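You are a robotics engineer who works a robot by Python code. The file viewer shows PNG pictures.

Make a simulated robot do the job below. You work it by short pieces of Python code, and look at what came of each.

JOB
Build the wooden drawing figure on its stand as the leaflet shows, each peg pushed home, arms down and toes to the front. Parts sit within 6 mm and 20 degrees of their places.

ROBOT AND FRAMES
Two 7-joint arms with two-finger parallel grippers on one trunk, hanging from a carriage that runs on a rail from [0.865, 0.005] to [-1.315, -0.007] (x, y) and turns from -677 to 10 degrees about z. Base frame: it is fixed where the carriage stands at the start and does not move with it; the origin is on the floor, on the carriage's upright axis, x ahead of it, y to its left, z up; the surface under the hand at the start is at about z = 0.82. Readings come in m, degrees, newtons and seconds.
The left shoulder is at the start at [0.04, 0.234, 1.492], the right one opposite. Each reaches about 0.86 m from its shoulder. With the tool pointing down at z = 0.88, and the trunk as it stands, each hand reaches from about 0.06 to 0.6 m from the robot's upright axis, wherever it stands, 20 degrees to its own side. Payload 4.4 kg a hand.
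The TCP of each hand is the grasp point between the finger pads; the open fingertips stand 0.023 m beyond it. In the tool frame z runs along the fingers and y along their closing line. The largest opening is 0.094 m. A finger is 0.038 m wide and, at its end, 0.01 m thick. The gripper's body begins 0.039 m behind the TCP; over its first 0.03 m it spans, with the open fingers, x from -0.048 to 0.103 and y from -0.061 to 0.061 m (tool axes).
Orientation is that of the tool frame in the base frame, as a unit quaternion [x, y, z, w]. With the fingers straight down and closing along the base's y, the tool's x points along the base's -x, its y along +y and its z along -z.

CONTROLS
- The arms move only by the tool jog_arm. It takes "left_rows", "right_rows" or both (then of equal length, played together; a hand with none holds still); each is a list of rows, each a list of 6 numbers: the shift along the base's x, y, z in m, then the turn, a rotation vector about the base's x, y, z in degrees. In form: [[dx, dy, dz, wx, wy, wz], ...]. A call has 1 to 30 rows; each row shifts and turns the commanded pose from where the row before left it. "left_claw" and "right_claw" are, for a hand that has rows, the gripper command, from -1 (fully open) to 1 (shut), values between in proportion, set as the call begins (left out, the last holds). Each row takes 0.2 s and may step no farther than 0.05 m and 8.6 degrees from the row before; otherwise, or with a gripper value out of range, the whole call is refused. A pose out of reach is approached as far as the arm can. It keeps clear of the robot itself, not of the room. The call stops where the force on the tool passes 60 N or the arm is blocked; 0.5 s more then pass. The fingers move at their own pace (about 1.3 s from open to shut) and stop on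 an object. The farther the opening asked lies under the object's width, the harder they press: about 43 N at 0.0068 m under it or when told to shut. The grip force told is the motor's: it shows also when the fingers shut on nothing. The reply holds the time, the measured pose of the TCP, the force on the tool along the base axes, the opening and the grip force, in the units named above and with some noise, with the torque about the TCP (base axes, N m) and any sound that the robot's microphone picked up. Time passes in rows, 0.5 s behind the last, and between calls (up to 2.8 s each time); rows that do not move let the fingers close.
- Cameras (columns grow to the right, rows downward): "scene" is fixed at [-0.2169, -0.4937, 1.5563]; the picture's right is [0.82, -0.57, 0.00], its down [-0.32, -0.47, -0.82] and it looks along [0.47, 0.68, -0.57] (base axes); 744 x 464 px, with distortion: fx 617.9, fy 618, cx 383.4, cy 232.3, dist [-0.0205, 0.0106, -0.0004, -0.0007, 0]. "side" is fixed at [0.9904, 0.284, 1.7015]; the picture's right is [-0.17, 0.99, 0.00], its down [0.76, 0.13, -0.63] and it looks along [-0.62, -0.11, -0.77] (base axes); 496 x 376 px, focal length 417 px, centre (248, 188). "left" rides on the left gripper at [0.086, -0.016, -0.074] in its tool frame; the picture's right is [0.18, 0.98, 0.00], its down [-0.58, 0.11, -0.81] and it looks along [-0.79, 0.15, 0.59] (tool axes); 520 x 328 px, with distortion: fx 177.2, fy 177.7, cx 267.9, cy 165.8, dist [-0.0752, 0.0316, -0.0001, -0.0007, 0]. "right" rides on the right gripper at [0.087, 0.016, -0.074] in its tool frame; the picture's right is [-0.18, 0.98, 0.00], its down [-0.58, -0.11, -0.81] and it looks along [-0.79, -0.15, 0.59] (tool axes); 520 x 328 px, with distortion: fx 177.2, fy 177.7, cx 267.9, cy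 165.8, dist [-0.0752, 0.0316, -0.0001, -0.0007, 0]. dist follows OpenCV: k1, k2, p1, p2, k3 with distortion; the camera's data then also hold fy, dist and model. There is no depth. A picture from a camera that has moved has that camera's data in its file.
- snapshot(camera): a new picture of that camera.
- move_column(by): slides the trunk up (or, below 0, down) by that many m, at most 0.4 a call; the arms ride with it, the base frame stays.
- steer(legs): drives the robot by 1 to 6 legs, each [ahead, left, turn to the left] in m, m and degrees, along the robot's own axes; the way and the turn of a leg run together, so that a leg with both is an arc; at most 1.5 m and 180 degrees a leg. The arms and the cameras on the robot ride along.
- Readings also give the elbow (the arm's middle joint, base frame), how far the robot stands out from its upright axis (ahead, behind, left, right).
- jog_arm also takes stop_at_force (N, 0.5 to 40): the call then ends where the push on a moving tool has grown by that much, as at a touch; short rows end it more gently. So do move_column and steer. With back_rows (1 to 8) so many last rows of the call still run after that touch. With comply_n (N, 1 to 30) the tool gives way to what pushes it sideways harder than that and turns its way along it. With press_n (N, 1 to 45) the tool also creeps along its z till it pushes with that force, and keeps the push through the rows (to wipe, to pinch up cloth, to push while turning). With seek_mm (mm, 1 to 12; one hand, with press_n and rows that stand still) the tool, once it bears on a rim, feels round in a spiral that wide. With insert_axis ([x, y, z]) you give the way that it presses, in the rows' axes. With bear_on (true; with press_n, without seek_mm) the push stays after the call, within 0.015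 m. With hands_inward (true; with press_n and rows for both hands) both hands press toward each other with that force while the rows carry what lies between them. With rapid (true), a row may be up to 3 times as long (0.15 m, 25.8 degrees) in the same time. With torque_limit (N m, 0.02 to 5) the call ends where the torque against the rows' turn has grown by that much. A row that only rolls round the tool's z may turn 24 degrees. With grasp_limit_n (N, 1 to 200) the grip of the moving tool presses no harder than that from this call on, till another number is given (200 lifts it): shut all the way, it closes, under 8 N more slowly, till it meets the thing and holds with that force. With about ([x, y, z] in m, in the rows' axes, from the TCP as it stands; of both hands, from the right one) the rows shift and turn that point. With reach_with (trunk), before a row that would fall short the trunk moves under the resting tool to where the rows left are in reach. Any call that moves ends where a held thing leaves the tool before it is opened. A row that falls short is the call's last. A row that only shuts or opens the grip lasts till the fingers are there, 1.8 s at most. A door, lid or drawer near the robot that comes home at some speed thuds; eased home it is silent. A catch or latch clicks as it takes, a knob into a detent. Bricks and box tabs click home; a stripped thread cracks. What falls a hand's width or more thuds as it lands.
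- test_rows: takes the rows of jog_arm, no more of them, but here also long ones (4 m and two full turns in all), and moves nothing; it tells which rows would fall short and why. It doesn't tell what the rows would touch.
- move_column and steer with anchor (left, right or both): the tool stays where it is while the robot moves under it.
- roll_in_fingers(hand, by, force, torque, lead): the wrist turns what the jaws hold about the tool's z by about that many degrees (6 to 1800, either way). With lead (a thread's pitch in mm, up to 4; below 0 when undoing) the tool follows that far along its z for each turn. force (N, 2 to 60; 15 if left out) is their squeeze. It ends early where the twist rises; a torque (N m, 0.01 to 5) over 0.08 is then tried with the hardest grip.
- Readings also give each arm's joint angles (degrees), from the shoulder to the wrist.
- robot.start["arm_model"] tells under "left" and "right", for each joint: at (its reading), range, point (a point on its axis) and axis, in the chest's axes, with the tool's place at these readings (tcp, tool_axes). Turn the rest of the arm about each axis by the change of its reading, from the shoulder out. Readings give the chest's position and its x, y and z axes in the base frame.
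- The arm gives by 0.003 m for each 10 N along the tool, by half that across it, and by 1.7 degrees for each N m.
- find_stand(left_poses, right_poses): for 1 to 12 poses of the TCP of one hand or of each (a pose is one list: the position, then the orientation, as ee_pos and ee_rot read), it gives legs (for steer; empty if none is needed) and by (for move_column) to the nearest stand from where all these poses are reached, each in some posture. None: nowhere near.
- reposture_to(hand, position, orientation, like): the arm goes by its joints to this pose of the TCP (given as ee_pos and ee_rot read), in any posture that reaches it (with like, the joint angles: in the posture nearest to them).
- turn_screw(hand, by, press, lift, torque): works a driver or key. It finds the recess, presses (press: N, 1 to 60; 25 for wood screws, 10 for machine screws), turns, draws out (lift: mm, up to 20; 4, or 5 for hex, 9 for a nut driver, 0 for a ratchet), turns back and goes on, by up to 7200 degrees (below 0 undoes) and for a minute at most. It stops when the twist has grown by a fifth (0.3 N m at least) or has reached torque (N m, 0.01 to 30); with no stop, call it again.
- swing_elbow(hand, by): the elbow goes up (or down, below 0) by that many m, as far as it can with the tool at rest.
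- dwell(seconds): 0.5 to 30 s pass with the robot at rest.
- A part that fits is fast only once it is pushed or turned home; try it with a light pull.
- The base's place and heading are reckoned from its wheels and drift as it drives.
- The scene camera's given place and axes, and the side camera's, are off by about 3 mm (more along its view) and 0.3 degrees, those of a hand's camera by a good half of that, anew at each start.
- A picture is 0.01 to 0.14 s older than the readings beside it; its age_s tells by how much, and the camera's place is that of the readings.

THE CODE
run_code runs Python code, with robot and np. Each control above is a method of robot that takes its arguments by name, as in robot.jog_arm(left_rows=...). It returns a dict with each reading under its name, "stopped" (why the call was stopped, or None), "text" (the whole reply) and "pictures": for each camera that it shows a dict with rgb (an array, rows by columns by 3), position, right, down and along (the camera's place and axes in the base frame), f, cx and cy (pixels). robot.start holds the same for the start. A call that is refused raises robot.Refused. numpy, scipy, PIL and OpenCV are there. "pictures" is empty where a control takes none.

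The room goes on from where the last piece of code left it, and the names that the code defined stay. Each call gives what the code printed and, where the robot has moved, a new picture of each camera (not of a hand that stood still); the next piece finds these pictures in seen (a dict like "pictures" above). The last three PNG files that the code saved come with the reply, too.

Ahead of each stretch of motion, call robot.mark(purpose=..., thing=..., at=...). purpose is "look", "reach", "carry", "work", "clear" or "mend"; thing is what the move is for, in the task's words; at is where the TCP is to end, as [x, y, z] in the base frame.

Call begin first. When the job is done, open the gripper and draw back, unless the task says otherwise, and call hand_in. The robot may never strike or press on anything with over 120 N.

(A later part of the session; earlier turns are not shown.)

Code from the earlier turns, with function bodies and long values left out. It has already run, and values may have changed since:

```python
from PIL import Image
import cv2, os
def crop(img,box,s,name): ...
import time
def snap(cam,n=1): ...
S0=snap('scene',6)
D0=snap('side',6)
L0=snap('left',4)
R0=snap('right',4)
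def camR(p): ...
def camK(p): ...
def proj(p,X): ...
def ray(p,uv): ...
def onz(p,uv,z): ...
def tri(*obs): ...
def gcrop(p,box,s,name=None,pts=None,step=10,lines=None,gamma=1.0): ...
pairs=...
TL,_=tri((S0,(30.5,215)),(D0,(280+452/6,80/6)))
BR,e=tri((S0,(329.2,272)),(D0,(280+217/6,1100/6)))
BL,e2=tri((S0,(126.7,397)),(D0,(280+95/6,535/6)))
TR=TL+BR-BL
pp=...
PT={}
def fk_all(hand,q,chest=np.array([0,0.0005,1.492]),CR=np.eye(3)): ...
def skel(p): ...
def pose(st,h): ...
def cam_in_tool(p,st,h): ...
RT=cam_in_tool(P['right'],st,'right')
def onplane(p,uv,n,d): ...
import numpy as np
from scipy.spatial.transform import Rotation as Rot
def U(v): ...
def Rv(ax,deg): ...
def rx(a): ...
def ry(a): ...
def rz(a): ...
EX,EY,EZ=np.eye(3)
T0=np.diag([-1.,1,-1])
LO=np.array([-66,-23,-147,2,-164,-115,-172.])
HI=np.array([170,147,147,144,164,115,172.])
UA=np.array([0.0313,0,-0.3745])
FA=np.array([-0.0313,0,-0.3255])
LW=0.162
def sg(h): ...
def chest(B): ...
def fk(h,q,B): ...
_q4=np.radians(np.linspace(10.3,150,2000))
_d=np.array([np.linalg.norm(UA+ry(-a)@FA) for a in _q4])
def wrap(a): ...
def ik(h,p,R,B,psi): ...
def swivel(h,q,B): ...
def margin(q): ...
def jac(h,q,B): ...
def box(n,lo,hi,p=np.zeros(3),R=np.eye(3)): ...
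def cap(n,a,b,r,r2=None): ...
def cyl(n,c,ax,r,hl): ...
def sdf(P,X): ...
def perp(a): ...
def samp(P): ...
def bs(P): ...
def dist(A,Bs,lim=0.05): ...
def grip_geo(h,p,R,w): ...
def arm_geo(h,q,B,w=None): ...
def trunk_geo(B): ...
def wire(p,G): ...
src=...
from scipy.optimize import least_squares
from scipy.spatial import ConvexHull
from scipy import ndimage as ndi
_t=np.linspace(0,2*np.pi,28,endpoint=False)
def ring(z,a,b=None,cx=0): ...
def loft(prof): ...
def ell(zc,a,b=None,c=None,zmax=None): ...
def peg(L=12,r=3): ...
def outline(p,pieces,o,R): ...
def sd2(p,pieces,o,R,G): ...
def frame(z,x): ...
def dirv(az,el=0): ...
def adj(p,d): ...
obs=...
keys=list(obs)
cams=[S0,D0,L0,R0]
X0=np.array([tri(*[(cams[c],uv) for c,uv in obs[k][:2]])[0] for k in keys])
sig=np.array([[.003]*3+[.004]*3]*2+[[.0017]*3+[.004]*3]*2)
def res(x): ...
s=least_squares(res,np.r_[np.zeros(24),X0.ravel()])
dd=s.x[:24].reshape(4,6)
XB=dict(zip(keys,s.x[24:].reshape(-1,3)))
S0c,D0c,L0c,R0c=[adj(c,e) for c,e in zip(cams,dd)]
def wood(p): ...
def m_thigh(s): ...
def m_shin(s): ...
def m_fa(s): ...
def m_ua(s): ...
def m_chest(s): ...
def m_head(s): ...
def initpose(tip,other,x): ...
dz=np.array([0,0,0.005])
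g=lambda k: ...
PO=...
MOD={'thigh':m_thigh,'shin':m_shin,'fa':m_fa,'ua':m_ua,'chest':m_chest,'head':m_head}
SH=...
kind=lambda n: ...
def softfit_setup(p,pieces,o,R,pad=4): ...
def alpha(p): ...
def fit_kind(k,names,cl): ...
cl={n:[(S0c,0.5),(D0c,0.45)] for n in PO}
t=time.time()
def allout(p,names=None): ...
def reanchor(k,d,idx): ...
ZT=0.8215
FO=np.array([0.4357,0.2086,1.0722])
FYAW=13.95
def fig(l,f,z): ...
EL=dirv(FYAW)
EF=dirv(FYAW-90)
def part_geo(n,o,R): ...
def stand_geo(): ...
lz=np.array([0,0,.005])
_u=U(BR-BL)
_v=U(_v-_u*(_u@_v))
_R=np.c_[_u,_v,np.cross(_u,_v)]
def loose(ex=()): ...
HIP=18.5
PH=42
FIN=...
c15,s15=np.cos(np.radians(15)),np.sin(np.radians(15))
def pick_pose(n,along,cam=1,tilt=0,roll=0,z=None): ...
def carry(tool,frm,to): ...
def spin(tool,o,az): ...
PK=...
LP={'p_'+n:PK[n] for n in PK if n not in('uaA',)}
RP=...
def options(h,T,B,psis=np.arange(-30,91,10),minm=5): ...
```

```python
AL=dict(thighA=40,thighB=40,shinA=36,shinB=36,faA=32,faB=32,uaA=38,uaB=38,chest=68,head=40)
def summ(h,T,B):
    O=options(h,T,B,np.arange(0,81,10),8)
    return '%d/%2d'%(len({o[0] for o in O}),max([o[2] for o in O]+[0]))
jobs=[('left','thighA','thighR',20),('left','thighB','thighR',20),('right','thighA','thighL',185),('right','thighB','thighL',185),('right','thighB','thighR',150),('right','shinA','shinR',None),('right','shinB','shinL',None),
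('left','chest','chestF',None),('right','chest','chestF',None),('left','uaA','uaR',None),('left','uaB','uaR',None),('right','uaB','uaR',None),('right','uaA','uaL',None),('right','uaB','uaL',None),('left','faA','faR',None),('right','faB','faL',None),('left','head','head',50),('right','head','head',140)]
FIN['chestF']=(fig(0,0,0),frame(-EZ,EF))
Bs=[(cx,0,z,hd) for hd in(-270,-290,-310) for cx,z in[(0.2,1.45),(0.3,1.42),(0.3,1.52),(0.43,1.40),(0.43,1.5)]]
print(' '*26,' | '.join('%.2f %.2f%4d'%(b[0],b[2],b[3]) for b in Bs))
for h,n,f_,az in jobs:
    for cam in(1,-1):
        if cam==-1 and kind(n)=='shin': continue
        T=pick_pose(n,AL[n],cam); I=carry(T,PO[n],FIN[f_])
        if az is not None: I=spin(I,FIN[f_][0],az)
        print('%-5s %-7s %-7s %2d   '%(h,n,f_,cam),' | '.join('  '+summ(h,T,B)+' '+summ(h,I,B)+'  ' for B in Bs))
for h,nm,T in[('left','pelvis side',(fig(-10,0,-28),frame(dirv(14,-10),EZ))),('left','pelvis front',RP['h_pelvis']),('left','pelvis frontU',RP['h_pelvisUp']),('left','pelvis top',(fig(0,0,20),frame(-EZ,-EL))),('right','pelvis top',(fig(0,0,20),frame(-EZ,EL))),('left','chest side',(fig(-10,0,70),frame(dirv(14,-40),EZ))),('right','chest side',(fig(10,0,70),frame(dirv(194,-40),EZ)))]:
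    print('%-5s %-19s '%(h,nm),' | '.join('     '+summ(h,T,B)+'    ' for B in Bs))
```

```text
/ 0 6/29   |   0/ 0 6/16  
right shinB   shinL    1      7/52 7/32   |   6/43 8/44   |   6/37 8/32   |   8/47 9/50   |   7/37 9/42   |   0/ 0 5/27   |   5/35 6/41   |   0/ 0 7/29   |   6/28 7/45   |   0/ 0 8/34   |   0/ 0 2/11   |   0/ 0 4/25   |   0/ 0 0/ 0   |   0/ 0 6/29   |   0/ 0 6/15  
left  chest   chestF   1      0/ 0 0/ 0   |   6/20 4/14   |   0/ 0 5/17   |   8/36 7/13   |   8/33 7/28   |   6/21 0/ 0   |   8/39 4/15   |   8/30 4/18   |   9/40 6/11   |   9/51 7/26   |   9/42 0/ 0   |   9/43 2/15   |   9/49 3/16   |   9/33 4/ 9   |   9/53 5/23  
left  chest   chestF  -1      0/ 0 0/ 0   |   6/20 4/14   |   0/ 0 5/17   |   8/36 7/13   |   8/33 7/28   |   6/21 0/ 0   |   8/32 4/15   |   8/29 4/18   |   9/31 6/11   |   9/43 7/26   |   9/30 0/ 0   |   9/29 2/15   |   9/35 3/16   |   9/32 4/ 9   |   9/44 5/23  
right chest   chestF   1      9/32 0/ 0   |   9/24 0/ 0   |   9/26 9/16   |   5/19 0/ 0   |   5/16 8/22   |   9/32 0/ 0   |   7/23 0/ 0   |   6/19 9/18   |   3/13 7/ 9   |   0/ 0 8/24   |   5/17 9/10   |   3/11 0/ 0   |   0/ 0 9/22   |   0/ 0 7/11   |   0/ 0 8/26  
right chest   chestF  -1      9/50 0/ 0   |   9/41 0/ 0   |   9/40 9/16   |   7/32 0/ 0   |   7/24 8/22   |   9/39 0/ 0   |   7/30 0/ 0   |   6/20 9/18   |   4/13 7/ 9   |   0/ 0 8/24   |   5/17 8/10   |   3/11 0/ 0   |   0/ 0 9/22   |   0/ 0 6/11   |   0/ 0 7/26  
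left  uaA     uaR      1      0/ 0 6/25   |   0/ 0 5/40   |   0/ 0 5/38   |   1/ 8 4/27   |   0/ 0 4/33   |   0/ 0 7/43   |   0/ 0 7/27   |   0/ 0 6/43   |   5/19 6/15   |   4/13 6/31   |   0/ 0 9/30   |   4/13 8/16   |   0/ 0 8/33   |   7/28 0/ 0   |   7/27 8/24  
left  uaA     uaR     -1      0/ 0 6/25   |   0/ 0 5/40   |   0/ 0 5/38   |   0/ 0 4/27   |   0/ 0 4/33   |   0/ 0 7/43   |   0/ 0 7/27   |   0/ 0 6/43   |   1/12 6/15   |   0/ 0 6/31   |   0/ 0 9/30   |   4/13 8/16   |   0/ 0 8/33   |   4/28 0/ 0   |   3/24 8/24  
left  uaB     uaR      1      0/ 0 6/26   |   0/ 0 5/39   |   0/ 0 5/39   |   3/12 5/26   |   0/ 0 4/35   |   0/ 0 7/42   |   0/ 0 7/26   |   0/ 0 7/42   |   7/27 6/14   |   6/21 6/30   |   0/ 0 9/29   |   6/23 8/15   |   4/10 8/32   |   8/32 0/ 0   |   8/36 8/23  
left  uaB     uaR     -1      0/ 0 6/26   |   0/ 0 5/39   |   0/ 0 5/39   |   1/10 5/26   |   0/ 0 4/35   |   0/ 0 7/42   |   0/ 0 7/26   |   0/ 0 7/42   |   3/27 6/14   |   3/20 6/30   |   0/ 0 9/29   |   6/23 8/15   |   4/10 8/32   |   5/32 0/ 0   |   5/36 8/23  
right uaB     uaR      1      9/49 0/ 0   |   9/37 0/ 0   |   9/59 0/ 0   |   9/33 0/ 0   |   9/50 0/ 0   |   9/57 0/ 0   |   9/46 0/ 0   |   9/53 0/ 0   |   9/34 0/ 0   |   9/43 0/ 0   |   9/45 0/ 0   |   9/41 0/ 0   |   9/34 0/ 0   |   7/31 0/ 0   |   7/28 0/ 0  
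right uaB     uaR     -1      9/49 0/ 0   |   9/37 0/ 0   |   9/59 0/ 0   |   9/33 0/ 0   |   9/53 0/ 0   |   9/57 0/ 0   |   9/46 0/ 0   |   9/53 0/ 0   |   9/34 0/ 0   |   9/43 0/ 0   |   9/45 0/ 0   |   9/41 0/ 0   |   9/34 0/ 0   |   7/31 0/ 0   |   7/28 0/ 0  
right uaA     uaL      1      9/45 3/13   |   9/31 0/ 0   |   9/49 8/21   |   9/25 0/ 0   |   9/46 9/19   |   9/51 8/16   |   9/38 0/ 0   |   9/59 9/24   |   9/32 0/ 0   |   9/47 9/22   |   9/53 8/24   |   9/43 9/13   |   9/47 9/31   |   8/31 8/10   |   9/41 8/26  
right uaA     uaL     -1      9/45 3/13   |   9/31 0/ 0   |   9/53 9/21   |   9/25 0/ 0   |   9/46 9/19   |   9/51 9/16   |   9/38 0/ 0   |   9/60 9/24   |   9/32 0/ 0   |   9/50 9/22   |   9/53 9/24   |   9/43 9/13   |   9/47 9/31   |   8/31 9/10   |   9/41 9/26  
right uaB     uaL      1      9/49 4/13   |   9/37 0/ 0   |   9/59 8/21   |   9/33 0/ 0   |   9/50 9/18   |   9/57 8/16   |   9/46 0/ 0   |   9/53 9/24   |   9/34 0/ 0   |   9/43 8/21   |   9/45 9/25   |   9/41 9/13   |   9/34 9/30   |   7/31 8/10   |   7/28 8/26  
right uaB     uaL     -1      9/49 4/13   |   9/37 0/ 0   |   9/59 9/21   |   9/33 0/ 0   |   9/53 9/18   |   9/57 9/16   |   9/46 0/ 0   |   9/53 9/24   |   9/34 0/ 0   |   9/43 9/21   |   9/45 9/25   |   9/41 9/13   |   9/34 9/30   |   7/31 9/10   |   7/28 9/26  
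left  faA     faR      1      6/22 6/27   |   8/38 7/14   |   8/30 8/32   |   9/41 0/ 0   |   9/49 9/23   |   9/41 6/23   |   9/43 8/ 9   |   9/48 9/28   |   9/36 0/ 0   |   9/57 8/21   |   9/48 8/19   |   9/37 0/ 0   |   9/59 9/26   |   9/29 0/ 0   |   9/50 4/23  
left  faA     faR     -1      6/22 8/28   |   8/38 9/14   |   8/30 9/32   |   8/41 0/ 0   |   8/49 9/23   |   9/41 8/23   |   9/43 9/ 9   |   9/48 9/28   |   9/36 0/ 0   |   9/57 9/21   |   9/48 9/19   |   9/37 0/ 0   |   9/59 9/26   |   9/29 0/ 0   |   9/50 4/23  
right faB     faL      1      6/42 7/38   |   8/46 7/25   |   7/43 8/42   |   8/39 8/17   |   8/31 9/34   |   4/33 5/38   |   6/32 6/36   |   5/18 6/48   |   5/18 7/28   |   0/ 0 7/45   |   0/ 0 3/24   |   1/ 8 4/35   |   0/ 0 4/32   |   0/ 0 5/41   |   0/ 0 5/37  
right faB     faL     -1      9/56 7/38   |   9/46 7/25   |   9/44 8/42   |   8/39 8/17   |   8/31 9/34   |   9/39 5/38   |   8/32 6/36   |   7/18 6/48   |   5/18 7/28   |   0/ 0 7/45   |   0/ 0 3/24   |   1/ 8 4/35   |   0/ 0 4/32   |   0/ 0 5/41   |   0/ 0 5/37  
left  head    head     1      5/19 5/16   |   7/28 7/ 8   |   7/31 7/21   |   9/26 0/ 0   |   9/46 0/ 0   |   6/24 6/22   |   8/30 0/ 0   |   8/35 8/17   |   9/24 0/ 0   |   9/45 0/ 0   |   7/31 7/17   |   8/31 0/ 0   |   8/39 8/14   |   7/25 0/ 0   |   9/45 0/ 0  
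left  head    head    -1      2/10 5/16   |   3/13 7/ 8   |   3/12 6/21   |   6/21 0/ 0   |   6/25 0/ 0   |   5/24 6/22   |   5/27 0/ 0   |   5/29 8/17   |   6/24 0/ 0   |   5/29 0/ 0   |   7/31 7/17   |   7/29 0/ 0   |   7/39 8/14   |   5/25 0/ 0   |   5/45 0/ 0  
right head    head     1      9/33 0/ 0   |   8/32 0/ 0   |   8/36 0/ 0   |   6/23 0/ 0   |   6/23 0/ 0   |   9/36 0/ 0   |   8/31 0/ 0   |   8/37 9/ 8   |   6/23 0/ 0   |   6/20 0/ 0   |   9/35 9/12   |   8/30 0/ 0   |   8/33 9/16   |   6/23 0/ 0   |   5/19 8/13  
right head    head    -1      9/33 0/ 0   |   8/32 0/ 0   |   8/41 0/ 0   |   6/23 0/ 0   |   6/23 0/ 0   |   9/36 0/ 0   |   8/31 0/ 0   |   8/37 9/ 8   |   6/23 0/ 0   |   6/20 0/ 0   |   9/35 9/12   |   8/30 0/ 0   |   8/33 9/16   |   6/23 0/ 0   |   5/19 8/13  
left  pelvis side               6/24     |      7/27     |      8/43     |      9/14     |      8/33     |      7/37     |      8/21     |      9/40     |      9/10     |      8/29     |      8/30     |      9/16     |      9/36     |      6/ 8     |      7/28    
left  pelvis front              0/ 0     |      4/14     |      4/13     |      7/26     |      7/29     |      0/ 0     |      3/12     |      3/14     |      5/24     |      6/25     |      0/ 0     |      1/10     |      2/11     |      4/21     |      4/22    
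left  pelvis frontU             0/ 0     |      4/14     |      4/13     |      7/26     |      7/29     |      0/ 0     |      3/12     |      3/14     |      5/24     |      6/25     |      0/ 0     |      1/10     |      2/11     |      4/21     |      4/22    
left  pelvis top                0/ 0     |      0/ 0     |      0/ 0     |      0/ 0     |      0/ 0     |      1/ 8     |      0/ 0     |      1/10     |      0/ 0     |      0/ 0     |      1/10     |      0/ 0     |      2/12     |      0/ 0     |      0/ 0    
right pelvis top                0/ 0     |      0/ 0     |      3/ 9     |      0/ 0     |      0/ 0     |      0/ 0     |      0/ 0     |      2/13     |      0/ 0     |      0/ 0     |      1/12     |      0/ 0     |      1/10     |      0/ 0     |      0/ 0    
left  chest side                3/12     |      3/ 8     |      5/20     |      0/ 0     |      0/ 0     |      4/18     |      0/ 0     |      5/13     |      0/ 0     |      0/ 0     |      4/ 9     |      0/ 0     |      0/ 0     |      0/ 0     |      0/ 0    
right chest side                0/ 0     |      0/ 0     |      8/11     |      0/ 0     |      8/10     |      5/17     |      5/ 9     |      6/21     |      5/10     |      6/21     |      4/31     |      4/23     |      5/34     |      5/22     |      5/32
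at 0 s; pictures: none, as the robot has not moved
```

```python
def vrot(n,a): # n (...,3), a (...)
    return Rot.from_rotvec((n*a[...,None]).reshape(-1,3)).as_matrix().reshape(*a.shape,3,3)
PS=np.arange(0,81,10.)
def vmargin(h,T,BB,both=False):
    s=sg(h);p,R=T;N=len(BB);CR=Rot.from_euler('z',BB[:,3:4],degrees=True).as_matrix()
    w=np.einsum('nji,nj->ni',CR,p-R[:,2]*LW-BB[:,:3])-[0.04,s*.2344,0];d=np.linalg.norm(w,axis=1);n=w/d[:,None]
    q4=np.interp(-d,-_d,_q4);Y=Rot.from_euler('y',-q4[:,None]).as_matrix();w0=UA+Y@FA;w0/=np.linalg.norm(w0,axis=1,keepdims=True)
    y0=EY-n*n[:,1:2];y0/=np.linalg.norm(y0,axis=1,keepdims=True);c0=np.cross(n,y0)
    F0=np.stack([w0,np.tile(EY,(N,1)),np.cross(w0,EY)],1);Rl=np.einsum('nji,jk->nik',CR,R);out=[]
    for ps in PS:
        a=np.radians(s*ps);y=y0*np.cos(a)+c0*np.sin(a);R3=np.stack([n,y,np.cross(n,y)],2)@F0
        M=(R3@Y).transpose(0,2,1)@Rl
        q=np.degrees(np.stack([-np.arctan2(R3[:,0,2],R3[:,2,2]),s*np.arcsin(np.clip(-R3[:,1,2],-1,1)),s*np.arctan2(R3[:,1,0],R3[:,1,1]),q4,s*np.arctan2(M[:,1,2],M[:,0,2]),-np.arccos(np.clip(M[:,2,2],-1,1)),s*np.arctan2(M[:,2,1],-M[:,2,0])],1))
        q2=q.copy();q2[:,4]=wrap(q[:,4]+180);q2[:,5]*=-1;q2[:,6]=wrap(q[:,6]+180)
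        lo=LO.copy();lo[3]=15;lo[1]=-20
        m=np.maximum(np.minimum(q-lo,HI-q).min(1),np.minimum(q2-lo,HI-q2).min(1))
        E=np.einsum('nij,nj->ni',CR,R3@UA+[0.04,s*.2344,0])+BB[:,:3]
        m[(d>_d[0])|(E[:,1]>0.505)]=-50;out.append(m)
    o=np.array(out).T
    return np.minimum(np.minimum(o[:,:-2],o[:,1:-1]),o[:,2:]).max(1)
cxs=np.arange(0,0.86,0.05);zs=np.arange(1.38,1.63,0.03);hds=np.r_[np.arange(-60,11,10),np.arange(-350,-239,10)]
BB=np.array([(x,0,z,h) for h in hds for x in cxs for z in zs])
def best_job(h,n,fins,azs=(None,),tilts=(0,15),rolls=(0,),cams=(1,-1),up=1):
    sc=np.full(len(BB),-99.)
    for cam in cams:
        for tl in tilts:
            for rl in rolls:
                T=pick_pose(n,AL[n],cam,-tl*cam*up,rl);mp=vmargin(h,T,BB)
                for f_ in fins:
                    for az in azs:
                        I=carry(T,PO[n],FIN[f_])
                        if az is not None:I=spin(I,FIN[f_][0],az)
                        sc=np.maximum(sc,np.minimum(mp,vmargin(h,I,BB)))
    return sc
t=time.time();J={}
for h in('left','right'):
    for ab in'AB':
        J[h,'thigh'+ab,'R']=best_job(h,'thigh'+ab,['thighR'],(-25,14,55),(0,));J[h,'thigh'+ab,'L']=best_job(h,'thigh'+ab,['thighL'],(110,150,194,235),(0,))
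        for s_ in'RL':
            J[h,'shin'+ab,s_]=best_job(h,'shin'+ab,['shin'+s_],cams=(1,),tilts=(0,10))
            J[h,'ua'+ab,s_]=best_job(h,'ua'+ab,['ua'+s_],rolls=(-12,0,12))
            J[h,'fa'+ab,s_]=best_job(h,'fa'+ab,['fa'+s_],tilts=(-10,0,10),rolls=(-12,0,12))
    J[h,'chest']=best_job(h,'chest',['chest','chestF'],tilts=(0,20,40),up=-1);J[h,'head']=best_job(h,'head',['head'],range(0,360,45),(0,30),up=-1)
STEP={}
for k in('thigh','shin','ua','fa'):
    b=lambda ab,s_: np.maximum(J['left',k+ab,s_],J['right',k+ab,s_])
    STEP[k]=np.maximum(np.minimum(b('A','R'),b('B','L')),np.minimum(b('A','L'),b('B','R')))
    for s_ in'RL': STEP[k+s_]=np.maximum(b('A',s_),b('B',s_))
for k in('chest','head'): STEP[k]=np.maximum(J['left',k],J['right',k])
print(time.time()-t)
for grp in(['thigh','shin','chest','ua','fa','head'],['thigh','shin'],['thigh','shin','chest'],['chest','ua'],['ua'],['ua','fa','head'],['fa','head'],['uaL'],['uaR'],['uaR','faR']):
    sc=np.min([STEP[k] for k in grp],0)
    for nm,msk in(('h0',BB[:,3]>-100),('face',BB[:,3]<-100)):
        i=np.argsort(-np.where(msk,sc,-99))[:3]; print(grp,nm,[(round(BB[j,0],2).item(),round(BB[j,2],2).item(),int(BB[j,3]),int(sc[j])) for j in i])
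```

```text
8.973910570144653
['thigh', 'shin', 'chest', 'ua', 'fa', 'head'] h0 [(0.15, 1.41, 10, 10), (0.1, 1.38, 10, 8), (0.1, 1.38, 0, 8)]
['thigh', 'shin', 'chest', 'ua', 'fa', 'head'] face [(0.75, 1.38, -250, 11), (0.5, 1.44, -270, 10), (0.5, 1.41, -260, 10)]
['thigh', 'shin'] h0 [(0.15, 1.38, 10, 17), (0.2, 1.38, 10, 16), (0.1, 1.38, 0, 14)]
['thigh', 'shin'] face [(0.6, 1.38, -290, 22), (0.3, 1.38, -330, 22), (0.6, 1.38, -280, 21)]
['thigh', 'shin', 'chest'] h0 [(0.15, 1.38, 10, 17), (0.2, 1.38, 10, 16), (0.1, 1.38, 0, 14)]
['thigh', 'shin', 'chest'] face [(0.25, 1.38, -330, 21), (0.25, 1.38, -340, 19), (0.2, 1.38, -340, 19)]
['chest', 'ua'] h0 [(0.1, 1.38, 10, 12), (0.15, 1.44, 10, 11), (0.15, 1.41, 10, 10)]
['chest', 'ua'] face [(0.55, 1.41, -270, 21), (0.55, 1.41, -280, 21), (0.6, 1.44, -270, 19)]
['ua'] h0 [(0.1, 1.38, 10, 12), (0.15, 1.44, 10, 11), (0.15, 1.41, 10, 10)]
['ua'] face [(0.55, 1.41, -270, 21), (0.55, 1.41, -280, 21), (0.6, 1.44, -240, 20)]
['ua', 'fa', 'head'] h0 [(0.1, 1.38, 10, 12), (0.15, 1.44, 10, 11), (0.15, 1.41, 10, 10)]
['ua', 'fa', 'head'] face [(0.7, 1.47, -260, 17), (0.7, 1.38, -240, 17), (0.65, 1.41, -250, 17)]
['fa', 'head'] h0 [(0.05, 1.44, 0, 22), (0.0, 1.41, 0, 21), (0.1, 1.44, 0, 20)]
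['fa', 'head'] face [(0.8, 1.38, -250, 25), (0.75, 1.41, -250, 23), (0.75, 1.38, -250, 22)]
['uaL'] h0 [(0.1, 1.38, -20, 32), (0.15, 1.38, -10, 31), (0.2, 1.38, 0, 31)]
['uaL'] face [(0.2, 1.38, -350, 30), (0.25, 1.38, -350, 30), (0.3, 1.38, -340, 28)]
['uaR'] h0 [(0.1, 1.41, 10, 13), (0.05, 1.38, 10, 13), (0.1, 1.38, 10, 12)]
['uaR'] face [(0.85, 1.38, -240, 33), (0.85, 1.38, -250, 33), (0.8, 1.38, -250, 33)]
['uaR', 'faR'] h0 [(0.1, 1.41, 10, 13), (0.05, 1.38, 10, 13), (0.1, 1.38, 10, 12)]
['uaR', 'faR'] face [(0.75, 1.38, -260, 30), (0.85, 1.38, -260, 29), (0.7, 1.38, -250, 29)]
at 0 s; pictures: none, as the robot has not moved
```

```python
_vm=vmargin
def vmargin(h,T,BB): return _vm(h,(T[0]-2*T[1][:,2]*LW,T[1]@T0),BB)
cxs=np.arange(0,0.86,0.05);zs=np.arange(1.35,1.631,0.04);hds=np.r_[np.arange(-350,11,10)]
BB=np.array([(x,0,z,h) for h in hds for x in cxs for z in zs])
t=time.time();J={}
for h in('left','right'):
    for ab in'AB':
        J[h,'thigh'+ab,'R']=best_job(h,'thigh'+ab,['thighR'],(-25,14,55,104,150,194),(0,));J[h,'thigh'+ab,'L']=best_job(h,'thigh'+ab,['thighL'],(150,194,235),(0,))
        for s_ in'RL':
            J[h,'shin'+ab,s_]=best_job(h,'shin'+ab,['shin'+s_],cams=(1,),tilts=(0,))
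            J[h,'ua'+ab,s_]=best_job(h,'ua'+ab,['ua'+s_],tilts=(-10,0,10))
            J[h,'fa'+ab,s_]=best_job(h,'fa'+ab,['fa'+s_],tilts=(-10,0))
    J[h,'chest']=best_job(h,'chest',['chest','chestF'],tilts=(-15,0,15),up=-1);J[h,'head']=best_job(h,'head',['head'],range(0,360,45),(-10,10),up=-1)
STEP={}
for k in('thigh','shin','ua','fa'):
    b=lambda ab,s_: np.maximum(J['left',k+ab,s_],J['right',k+ab,s_])
    STEP[k]=np.maximum(np.minimum(b('A','R'),b('B','L')),np.minimum(b('A','L'),b('B','R')))
    for s_ in'RL': STEP[k+s_]=np.maximum(b('A',s_),b('B',s_))
for k in('chest','head'): STEP[k]=np.maximum(J['left',k],J['right',k])
print(time.time()-t)
for grp in(['thigh','shin','chest','ua','fa','head'],['thigh','shin'],['thigh','shin','chest'],['thigh','shin','chest','uaL'],['chest','ua'],['chest','ua','faR'],['ua','fa','head'],['fa','head'],['faL'],['faL','head'],['uaL'],['uaR'],['uaR','faR']):
    sc=np.min([STEP[k] for k in grp],0)
    for nm,msk in(('h0',BB[:,3]>-100),('back',(BB[:,3]<=-100)&(BB[:,3]>-230)),('face',BB[:,3]<=-230)):
        i=np.argsort(-np.where(msk,sc,-99))[:3]; print(grp,nm,[(round(BB[j,0],2).item(),round(BB[j,2],2).item(),int(BB[j,3]),int(sc[j])) for j in i])
```

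```text
7.383023738861084
['thigh', 'shin', 'chest', 'ua', 'fa', 'head'] h0 [(0.5, 1.55, 10, 2), (0.25, 1.55, -60, 2), (0.3, 1.55, -60, 2)]
['thigh', 'shin', 'chest', 'ua', 'fa', 'head'] back [(0.7, 1.39, -220, 11), (0.65, 1.39, -220, 9), (0.75, 1.35, -220, 9)]
['thigh', 'shin', 'chest', 'ua', 'fa', 'head'] face [(0.5, 1.39, -260, 11), (0.6, 1.39, -230, 9), (0.5, 1.43, -260, 8)]
['thigh', 'shin'] h0 [(0.45, 1.59, -20, 24), (0.35, 1.59, -30, 23), (0.5, 1.59, -10, 22)]
['thigh', 'shin'] back [(0.75, 1.47, -190, 36), (0.8, 1.47, -180, 34), (0.85, 1.43, -180, 31)]
['thigh', 'shin'] face [(0.25, 1.47, -270, 30), (0.3, 1.51, -260, 29), (0.3, 1.51, -250, 29)]
['thigh', 'shin', 'chest'] h0 [(0.3, 1.59, -40, 13), (0.4, 1.59, -30, 13), (0.35, 1.59, -40, 11)]
['thigh', 'shin', 'chest'] back [(0.75, 1.47, -190, 32), (0.75, 1.51, -180, 31), (0.8, 1.47, -180, 31)]
['thigh', 'shin', 'chest'] face [(0.35, 1.51, -250, 25), (0.4, 1.55, -240, 24), (0.6, 1.47, -230, 24)]
['thigh', 'shin', 'chest', 'uaL'] h0 [(0.5, 1.55, 10, 4), (0.3, 1.55, -60, 3), (0.45, 1.55, 10, 2)]
['thigh', 'shin', 'chest', 'uaL'] back [(0.6, 1.47, -220, 24), (0.55, 1.47, -220, 23), (0.65, 1.43, -220, 23)]
['thigh', 'shin', 'chest', 'uaL'] face [(0.4, 1.55, -240, 24), (0.6, 1.47, -230, 24), (0.35, 1.51, -250, 23)]
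['chest', 'ua'] h0 [(0.25, 1.43, 10, 12), (0.2, 1.43, 10, 10), (0.15, 1.39, 10, 10)]
['chest', 'ua'] back [(0.65, 1.51, -200, 23), (0.6, 1.63, -200, 23), (0.65, 1.55, -200, 23)]
['chest', 'ua'] face [(0.4, 1.51, -320, 29), (0.45, 1.55, -310, 28), (0.45, 1.51, -310, 27)]
['chest', 'ua', 'faR'] h0 [(0.25, 1.43, 10, 12), (0.2, 1.43, 10, 10), (0.15, 1.39, 10, 10)]
['chest', 'ua', 'faR'] back [(0.65, 1.39, -220, 13), (0.6, 1.39, -220, 12), (0.7, 1.39, -220, 11)]
['chest', 'ua', 'faR'] face [(0.5, 1.59, -300, 25), (0.35, 1.55, -320, 25), (0.45, 1.59, -310, 25)]
['ua', 'fa', 'head'] h0 [(0.1, 1.59, -70, 5), (0.2, 1.59, -70, 5), (0.3, 1.59, -60, 5)]
['ua', 'fa', 'head'] back [(0.7, 1.39, -220, 11), (0.6, 1.55, -140, 9), (0.65, 1.39, -220, 9)]
['ua', 'fa', 'head'] face [(0.45, 1.47, -280, 17), (0.5, 1.47, -270, 16), (0.5, 1.43, -270, 16)]
['fa', 'head'] h0 [(0.2, 1.63, -30, 19), (0.15, 1.63, -30, 18), (0.25, 1.63, -20, 18)]
['fa', 'head'] back [(0.6, 1.63, -140, 15), (0.65, 1.63, -130, 15), (0.55, 1.63, -140, 15)]
['fa', 'head'] face [(0.45, 1.51, -260, 31), (0.35, 1.51, -270, 30), (0.3, 1.51, -280, 30)]
['faL'] h0 [(0.25, 1.59, -40, 34), (0.45, 1.63, -20, 33), (0.35, 1.59, -30, 32)]
['faL'] back [(0.55, 1.59, -220, 42), (0.65, 1.59, -200, 42), (0.6, 1.59, -210, 42)]
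['faL'] face [(0.3, 1.55, -260, 45), (0.25, 1.55, -260, 44), (0.25, 1.51, -270, 44)]
['faL', 'head'] h0 [(0.45, 1.59, -40, 26), (0.2, 1.63, -40, 26), (0.4, 1.59, -50, 26)]
['faL', 'head'] back [(0.75, 1.51, -210, 35), (0.65, 1.55, -210, 35), (0.7, 1.55, -210, 35)]
['faL', 'head'] face [(0.55, 1.55, -230, 40), (0.5, 1.55, -230, 38), (0.5, 1.59, -230, 36)]
['uaL'] h0 [(0.45, 1.63, -90, 33), (0.5, 1.63, -90, 33), (0.4, 1.63, -90, 32)]
['uaL'] back [(0.55, 1.63, -220, 31), (0.6, 1.51, -220, 30), (0.55, 1.59, -220, 30)]
['uaL'] face [(0.35, 1.59, -290, 45), (0.25, 1.59, -280, 45), (0.45, 1.63, -260, 45)]
['uaR'] h0 [(0.4, 1.63, 10, 28), (0.35, 1.63, 0, 27), (0.3, 1.63, -10, 27)]
['uaR'] back [(0.75, 1.63, -150, 46), (0.7, 1.63, -160, 46), (0.8, 1.55, -150, 45)]
['uaR'] face [(0.65, 1.63, -300, 36), (0.6, 1.59, -300, 35), (0.55, 1.55, -300, 34)]
['uaR', 'faR'] h0 [(0.2, 1.51, 10, 27), (0.2, 1.55, 10, 26), (0.15, 1.55, 0, 25)]
['uaR', 'faR'] back [(0.65, 1.59, -130, 22), (0.75, 1.59, -120, 21), (0.55, 1.63, -140, 21)]
['uaR', 'faR'] face [(0.3, 1.59, -340, 30), (0.3, 1.55, -340, 30), (0.6, 1.63, -300, 29)]
at 0 s; pictures: none, as the robot has not moved
```

```python
def m_pelvis(s): # x=front, y=lateral(left), origin top centre
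    a0,b0,z1,a1,b1,z2,a2,b2,H,a3,b3=s
    return [loft([(0,a0,b0),(-z1,a1,b1),(-z2,a2,b2),(-H,a3,b3)])]
RF=frame(EZ,EF)
eS=[(454.2,156.5),(452,161.5),(449.3,168.5),(448.4,173),(449,178),(452,182),(458,183.7),(465,183),(471,180),(475.5,175.8),(477.5,170.5),(477.2,165),(475.8,158),(474.7,153),(472,150.3),(467,149.6),(461,150.7),(456.5,153.3)]
eD=[(257,163.6),(253,165.8),(250.6,170.5),(248.6,177),(247.9,183),(249,189.5),(252.5,194.5),(258,196.8),(263.5,195),(267,190),(268.1,184),(267,177),(264.8,170),(261.5,165.2)]
tS=[(454.3,157),(457,159.4),(462,159.9),(468,158.6),(473,155.8)];tD=[(250.9,172.5),(252.5,177.5),(258.5,180.6),(263.5,177.5),(265.1,172.5)]
s0=np.array([14,21,15,18,28,30,20.5,32,42,18,29.])
def rs(s): return np.r_[sd2(S0c,m_pelvis(s),FO,RF,np.array(eS)),sd2(D0c,m_pelvis(s),FO,RF,np.array(eD)),sd2(S0c,[ring(0,s[0],s[1])],FO,RF,np.array(tS)),sd2(D0c,[ring(0,s[0],s[1])],FO,RF,np.array(tD)),(s-s0)*0.05]
r=least_squares(rs,s0,diff_step=1e-3);SP=r.x;print(SP,r.cost)
def pel_lines(p):
    L=outline(p,m_pelvis(SP),FO,RF)+outline(p,[ring(0,SP[0],SP[1]),ring(-SP[8],SP[9],SP[10]),ring(0,4)],FO,RF)
    return L
a=gcrop(S0c,(435,140,490,195),14,lines=pel_lines(S0c),step=0);b=gcrop(D0c,(235,155,290,210),14,lines=pel_lines(D0c),step=0)
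def side_by(ims,name):
    W=sum(i.width for i in ims);H=max(i.height for i in ims);o=Image.new('RGB',(W,H));x=0
    for i in ims:o.paste(i,(x,0));x+=i.width
    o.save(name)
side_by([a,b],'a.png')
W,H=4500,3252
def leaf(p,u0,v0,u1,v1,s=4):
    uu,vv=np.meshgrid(np.arange(u0,u1,1/s)/1499,np.arange(v0,v1,1/s)/1083)
    X=TL+uu.reshape(-1,1)*(TR-TL)+vv.reshape(-1,1)*(BL-TL);q=proj(p,X).reshape(*uu.shape,2).astype(np.float32)-0.5
    return Image.fromarray(np.clip(cv2.remap(p['rgb'],q[...,0],q[...,1],cv2.INTER_LANCZOS4),0,255).astype(np.uint8))
side_by([leaf(S0,700,600,940,1050,2.5),leaf(S0,1040,700,1470,1000,2.5)],'b.png')
side_by([leaf(S0,40,200,600,580,2.5)],'c.png')
```

```text
[14.1317 22.6482 17.4887 18.7292 28.5894 31.6558 20.9385 32.7731 41.8231 19.9532 30.7079] 1.0191299844179633
at 0 s; pictures: a.png, b.png, c.png
```

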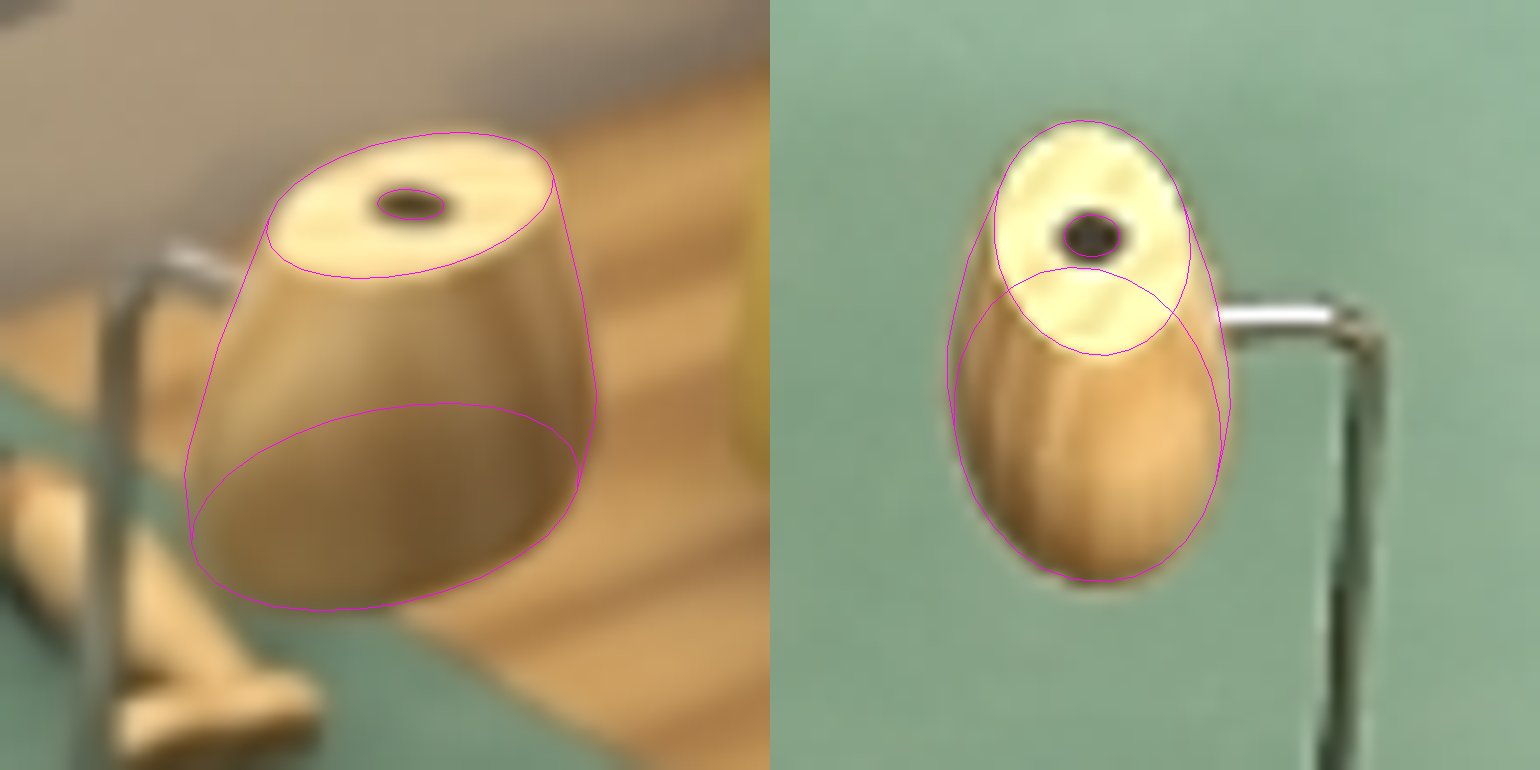

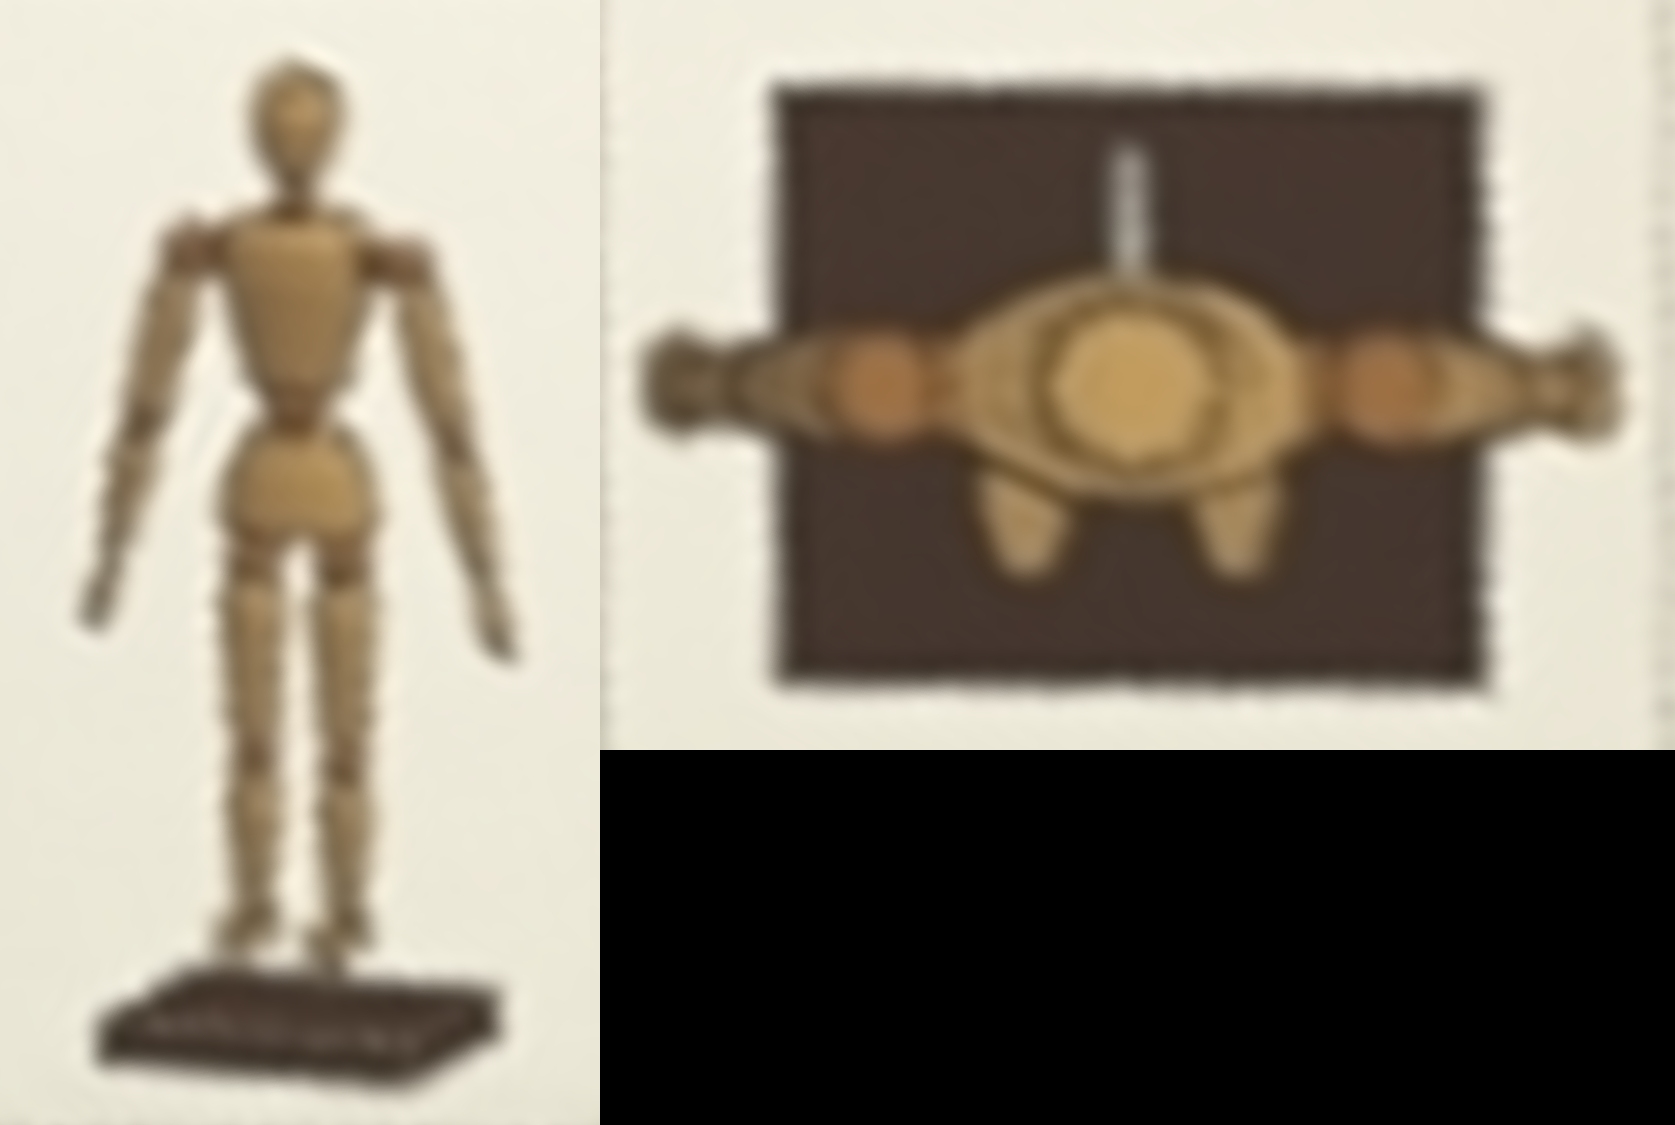

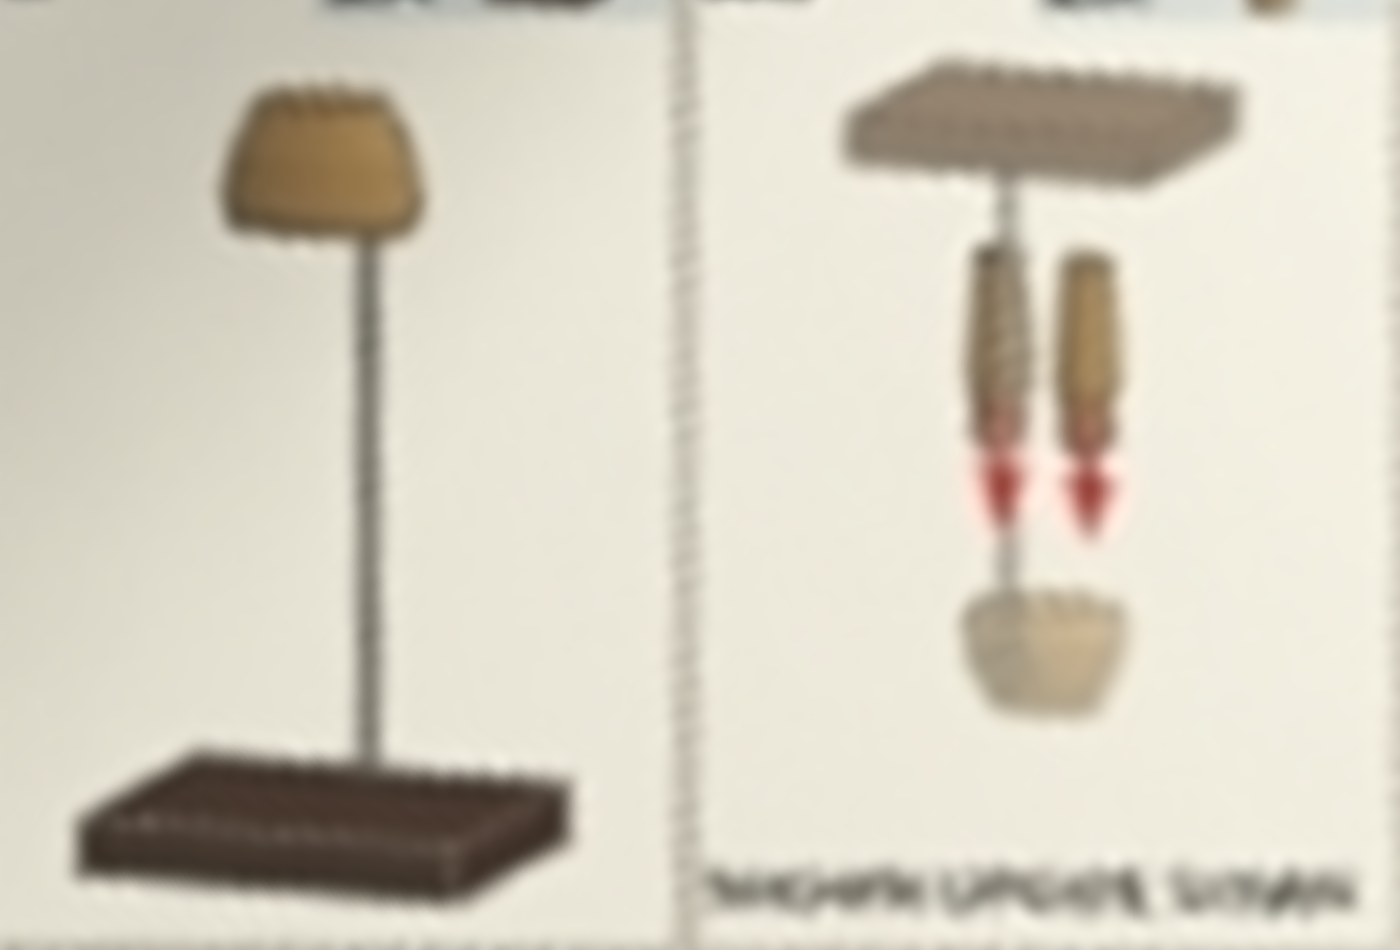

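```python
HIP=19.5;PH=43
def mkFIN():
    FIN.update({'thighR':(fig(-HIP,0,-PH),frame(EZ,EF)),'thighL':(fig(HIP,0,-PH),frame(EZ,EF)),'shinR':(fig(-HIP,0,-PH-80),frame(EZ,EF)),'shinL':(fig(HIP,0,-PH-80),frame(EZ,EF))})
mkFIN()
def stand_geo():
    R=np.c_[EL,-EF,EZ]
    return [box('plate',(-.065,-.055,-.251),(.065,.055,-.235),FO,R),cap('rod',fig(0,-42,-235),fig(0,-42,-20),.003),cap('rod',fig(0,-42,-20),fig(0,0,-20),.003)]+[cyl('pelvis',fig(l,0,-31),EZ,r,.012) for l,r in((-17,.016),(0,.021),(17,.016))]+[cyl('pelvis',fig(l,0,-10),EZ,r,.010) for l,r in((-13,.014),(0,.018),(13,.014))]
def hold_pose(pitch,cam=-1,dx=0.008,dzt=0.010,zc=-32):
    R=frame(dirv(FYAW+90,-pitch),cam*EZ); return fig(0,0,zc)-R[:,2]*dzt+R[:,0]*cam*dx,R
for pitch in(0,10,20,30):
    H_=hold_pose(pitch); gh=grip_geo('right',*H_,0.064)
    print('pitch',pitch,'cam z rel. bottom',(H_[0]+H_[1]@RT['position'])[2]-fig(0,0,-PH)[2])
    for f_,azs in(('thighR',(185,194,200,205)),('thighL',(194,205,220))):
        for az in azs:
            I=spin(carry(pick_pose('thighA',43),PO['thighA'],FIN[f_]),FIN[f_][0],az); gi=grip_geo('left',*I,0.036)
            print('   ',f_,az,dist(gi,gh),dist(gi,stand_geo()))
```

```text
pitch 0 cam z rel. bottom -0.0666000000000001
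    thighR 185 (0.0099, 'cam', 'slide') (0.0115, 'finger', 'rod')
    thighR 194 (0.0134, 'cam', 'finger') (0.009, 'finger', 'rod')
    thighR 200 (0.0146, 'cam', 'tip') (0.0067, 'finger', 'rod')
    thighR 205 (0.0151, 'cam', 'tip') (0.0045, 'finger', 'rod')
    thighL 194 (0.0408, 'finger', 'finger') (0.0153, 'tip', 'rod')
    thighL 205 (0.0415, 'finger', 'finger') (0.0151, 'tip', 'rod')
    thighL 220 (0.0424, 'finger', 'finger') (0.0163, 'tip', 'rod')
pitch 10 cam z rel. bottom -0.0506783513498249
    thighR 185 (0.0016, 'cam', 'slide') (0.0115, 'finger', 'rod')
    thighR 194 (0.0107, 'cam', 'finger') (0.009, 'finger', 'rod')
    thighR 200 (0.0131, 'cam', 'finger') (0.0067, 'finger', 'rod')
    thighR 205 (0.0151, 'cam', 'tip') (0.0045, 'finger', 'rod')
    thighL 194 (0.0418, 'finger', 'tip') (0.0153, 'tip', 'rod')
    thighL 205 (0.0432, 'finger', 'tip') (0.0151, 'tip', 'rod')
    thighL 220 (0.043, 'finger', 'tip') (0.0163, 'tip', 'rod')
pitch 20 cam z rel. bottom -0.03288263720463713
    thighR 185 (0.0011, 'cam', 'slide') (0.0115, 'finger', 'rod')
    thighR 194 (0.0083, 'cam', 'slide') (0.009, 'finger', 'rod')
    thighR 200 (0.0117, 'cam', 'finger') (0.0067, 'finger', 'rod')
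    thighR 205 (0.0142, 'cam', 'finger') (0.0045, 'finger', 'rod')
    thighL 194 (0.0413, 'finger', 'tip') (0.0153, 'tip', 'rod')
    thighL 205 (0.043, 'finger', 'tip') (0.0151, 'tip', 'rod')
    thighL 220 (0.0428, 'finger', 'tip') (0.0163, 'tip', 'rod')
pitch 30 cam z rel. bottom -0.013753571333672499
    thighR 185 (0.0012, 'cam', 'slide') (0.0115, 'finger', 'rod')
    thighR 194 (0.0068, 'cam', 'slide') (0.009, 'finger', 'rod')
    thighR 200 (0.0111, 'cam', 'finger') (0.0067, 'finger', 'rod')
    thighR 205 (0.0133, 'cam', 'finger') (0.0045, 'finger', 'rod')
    thighL 194 (0.0415, 'finger', 'tip') (0.0153, 'tip', 'rod')
    thighL 205 (0.043, 'finger', 'tip') (0.0151, 'tip', 'rod')
    thighL 220 (0.0414, 'finger', 'tip') (0.0163, 'tip', 'rod')
at 0 s; pictures: none, as the robot has not moved
```

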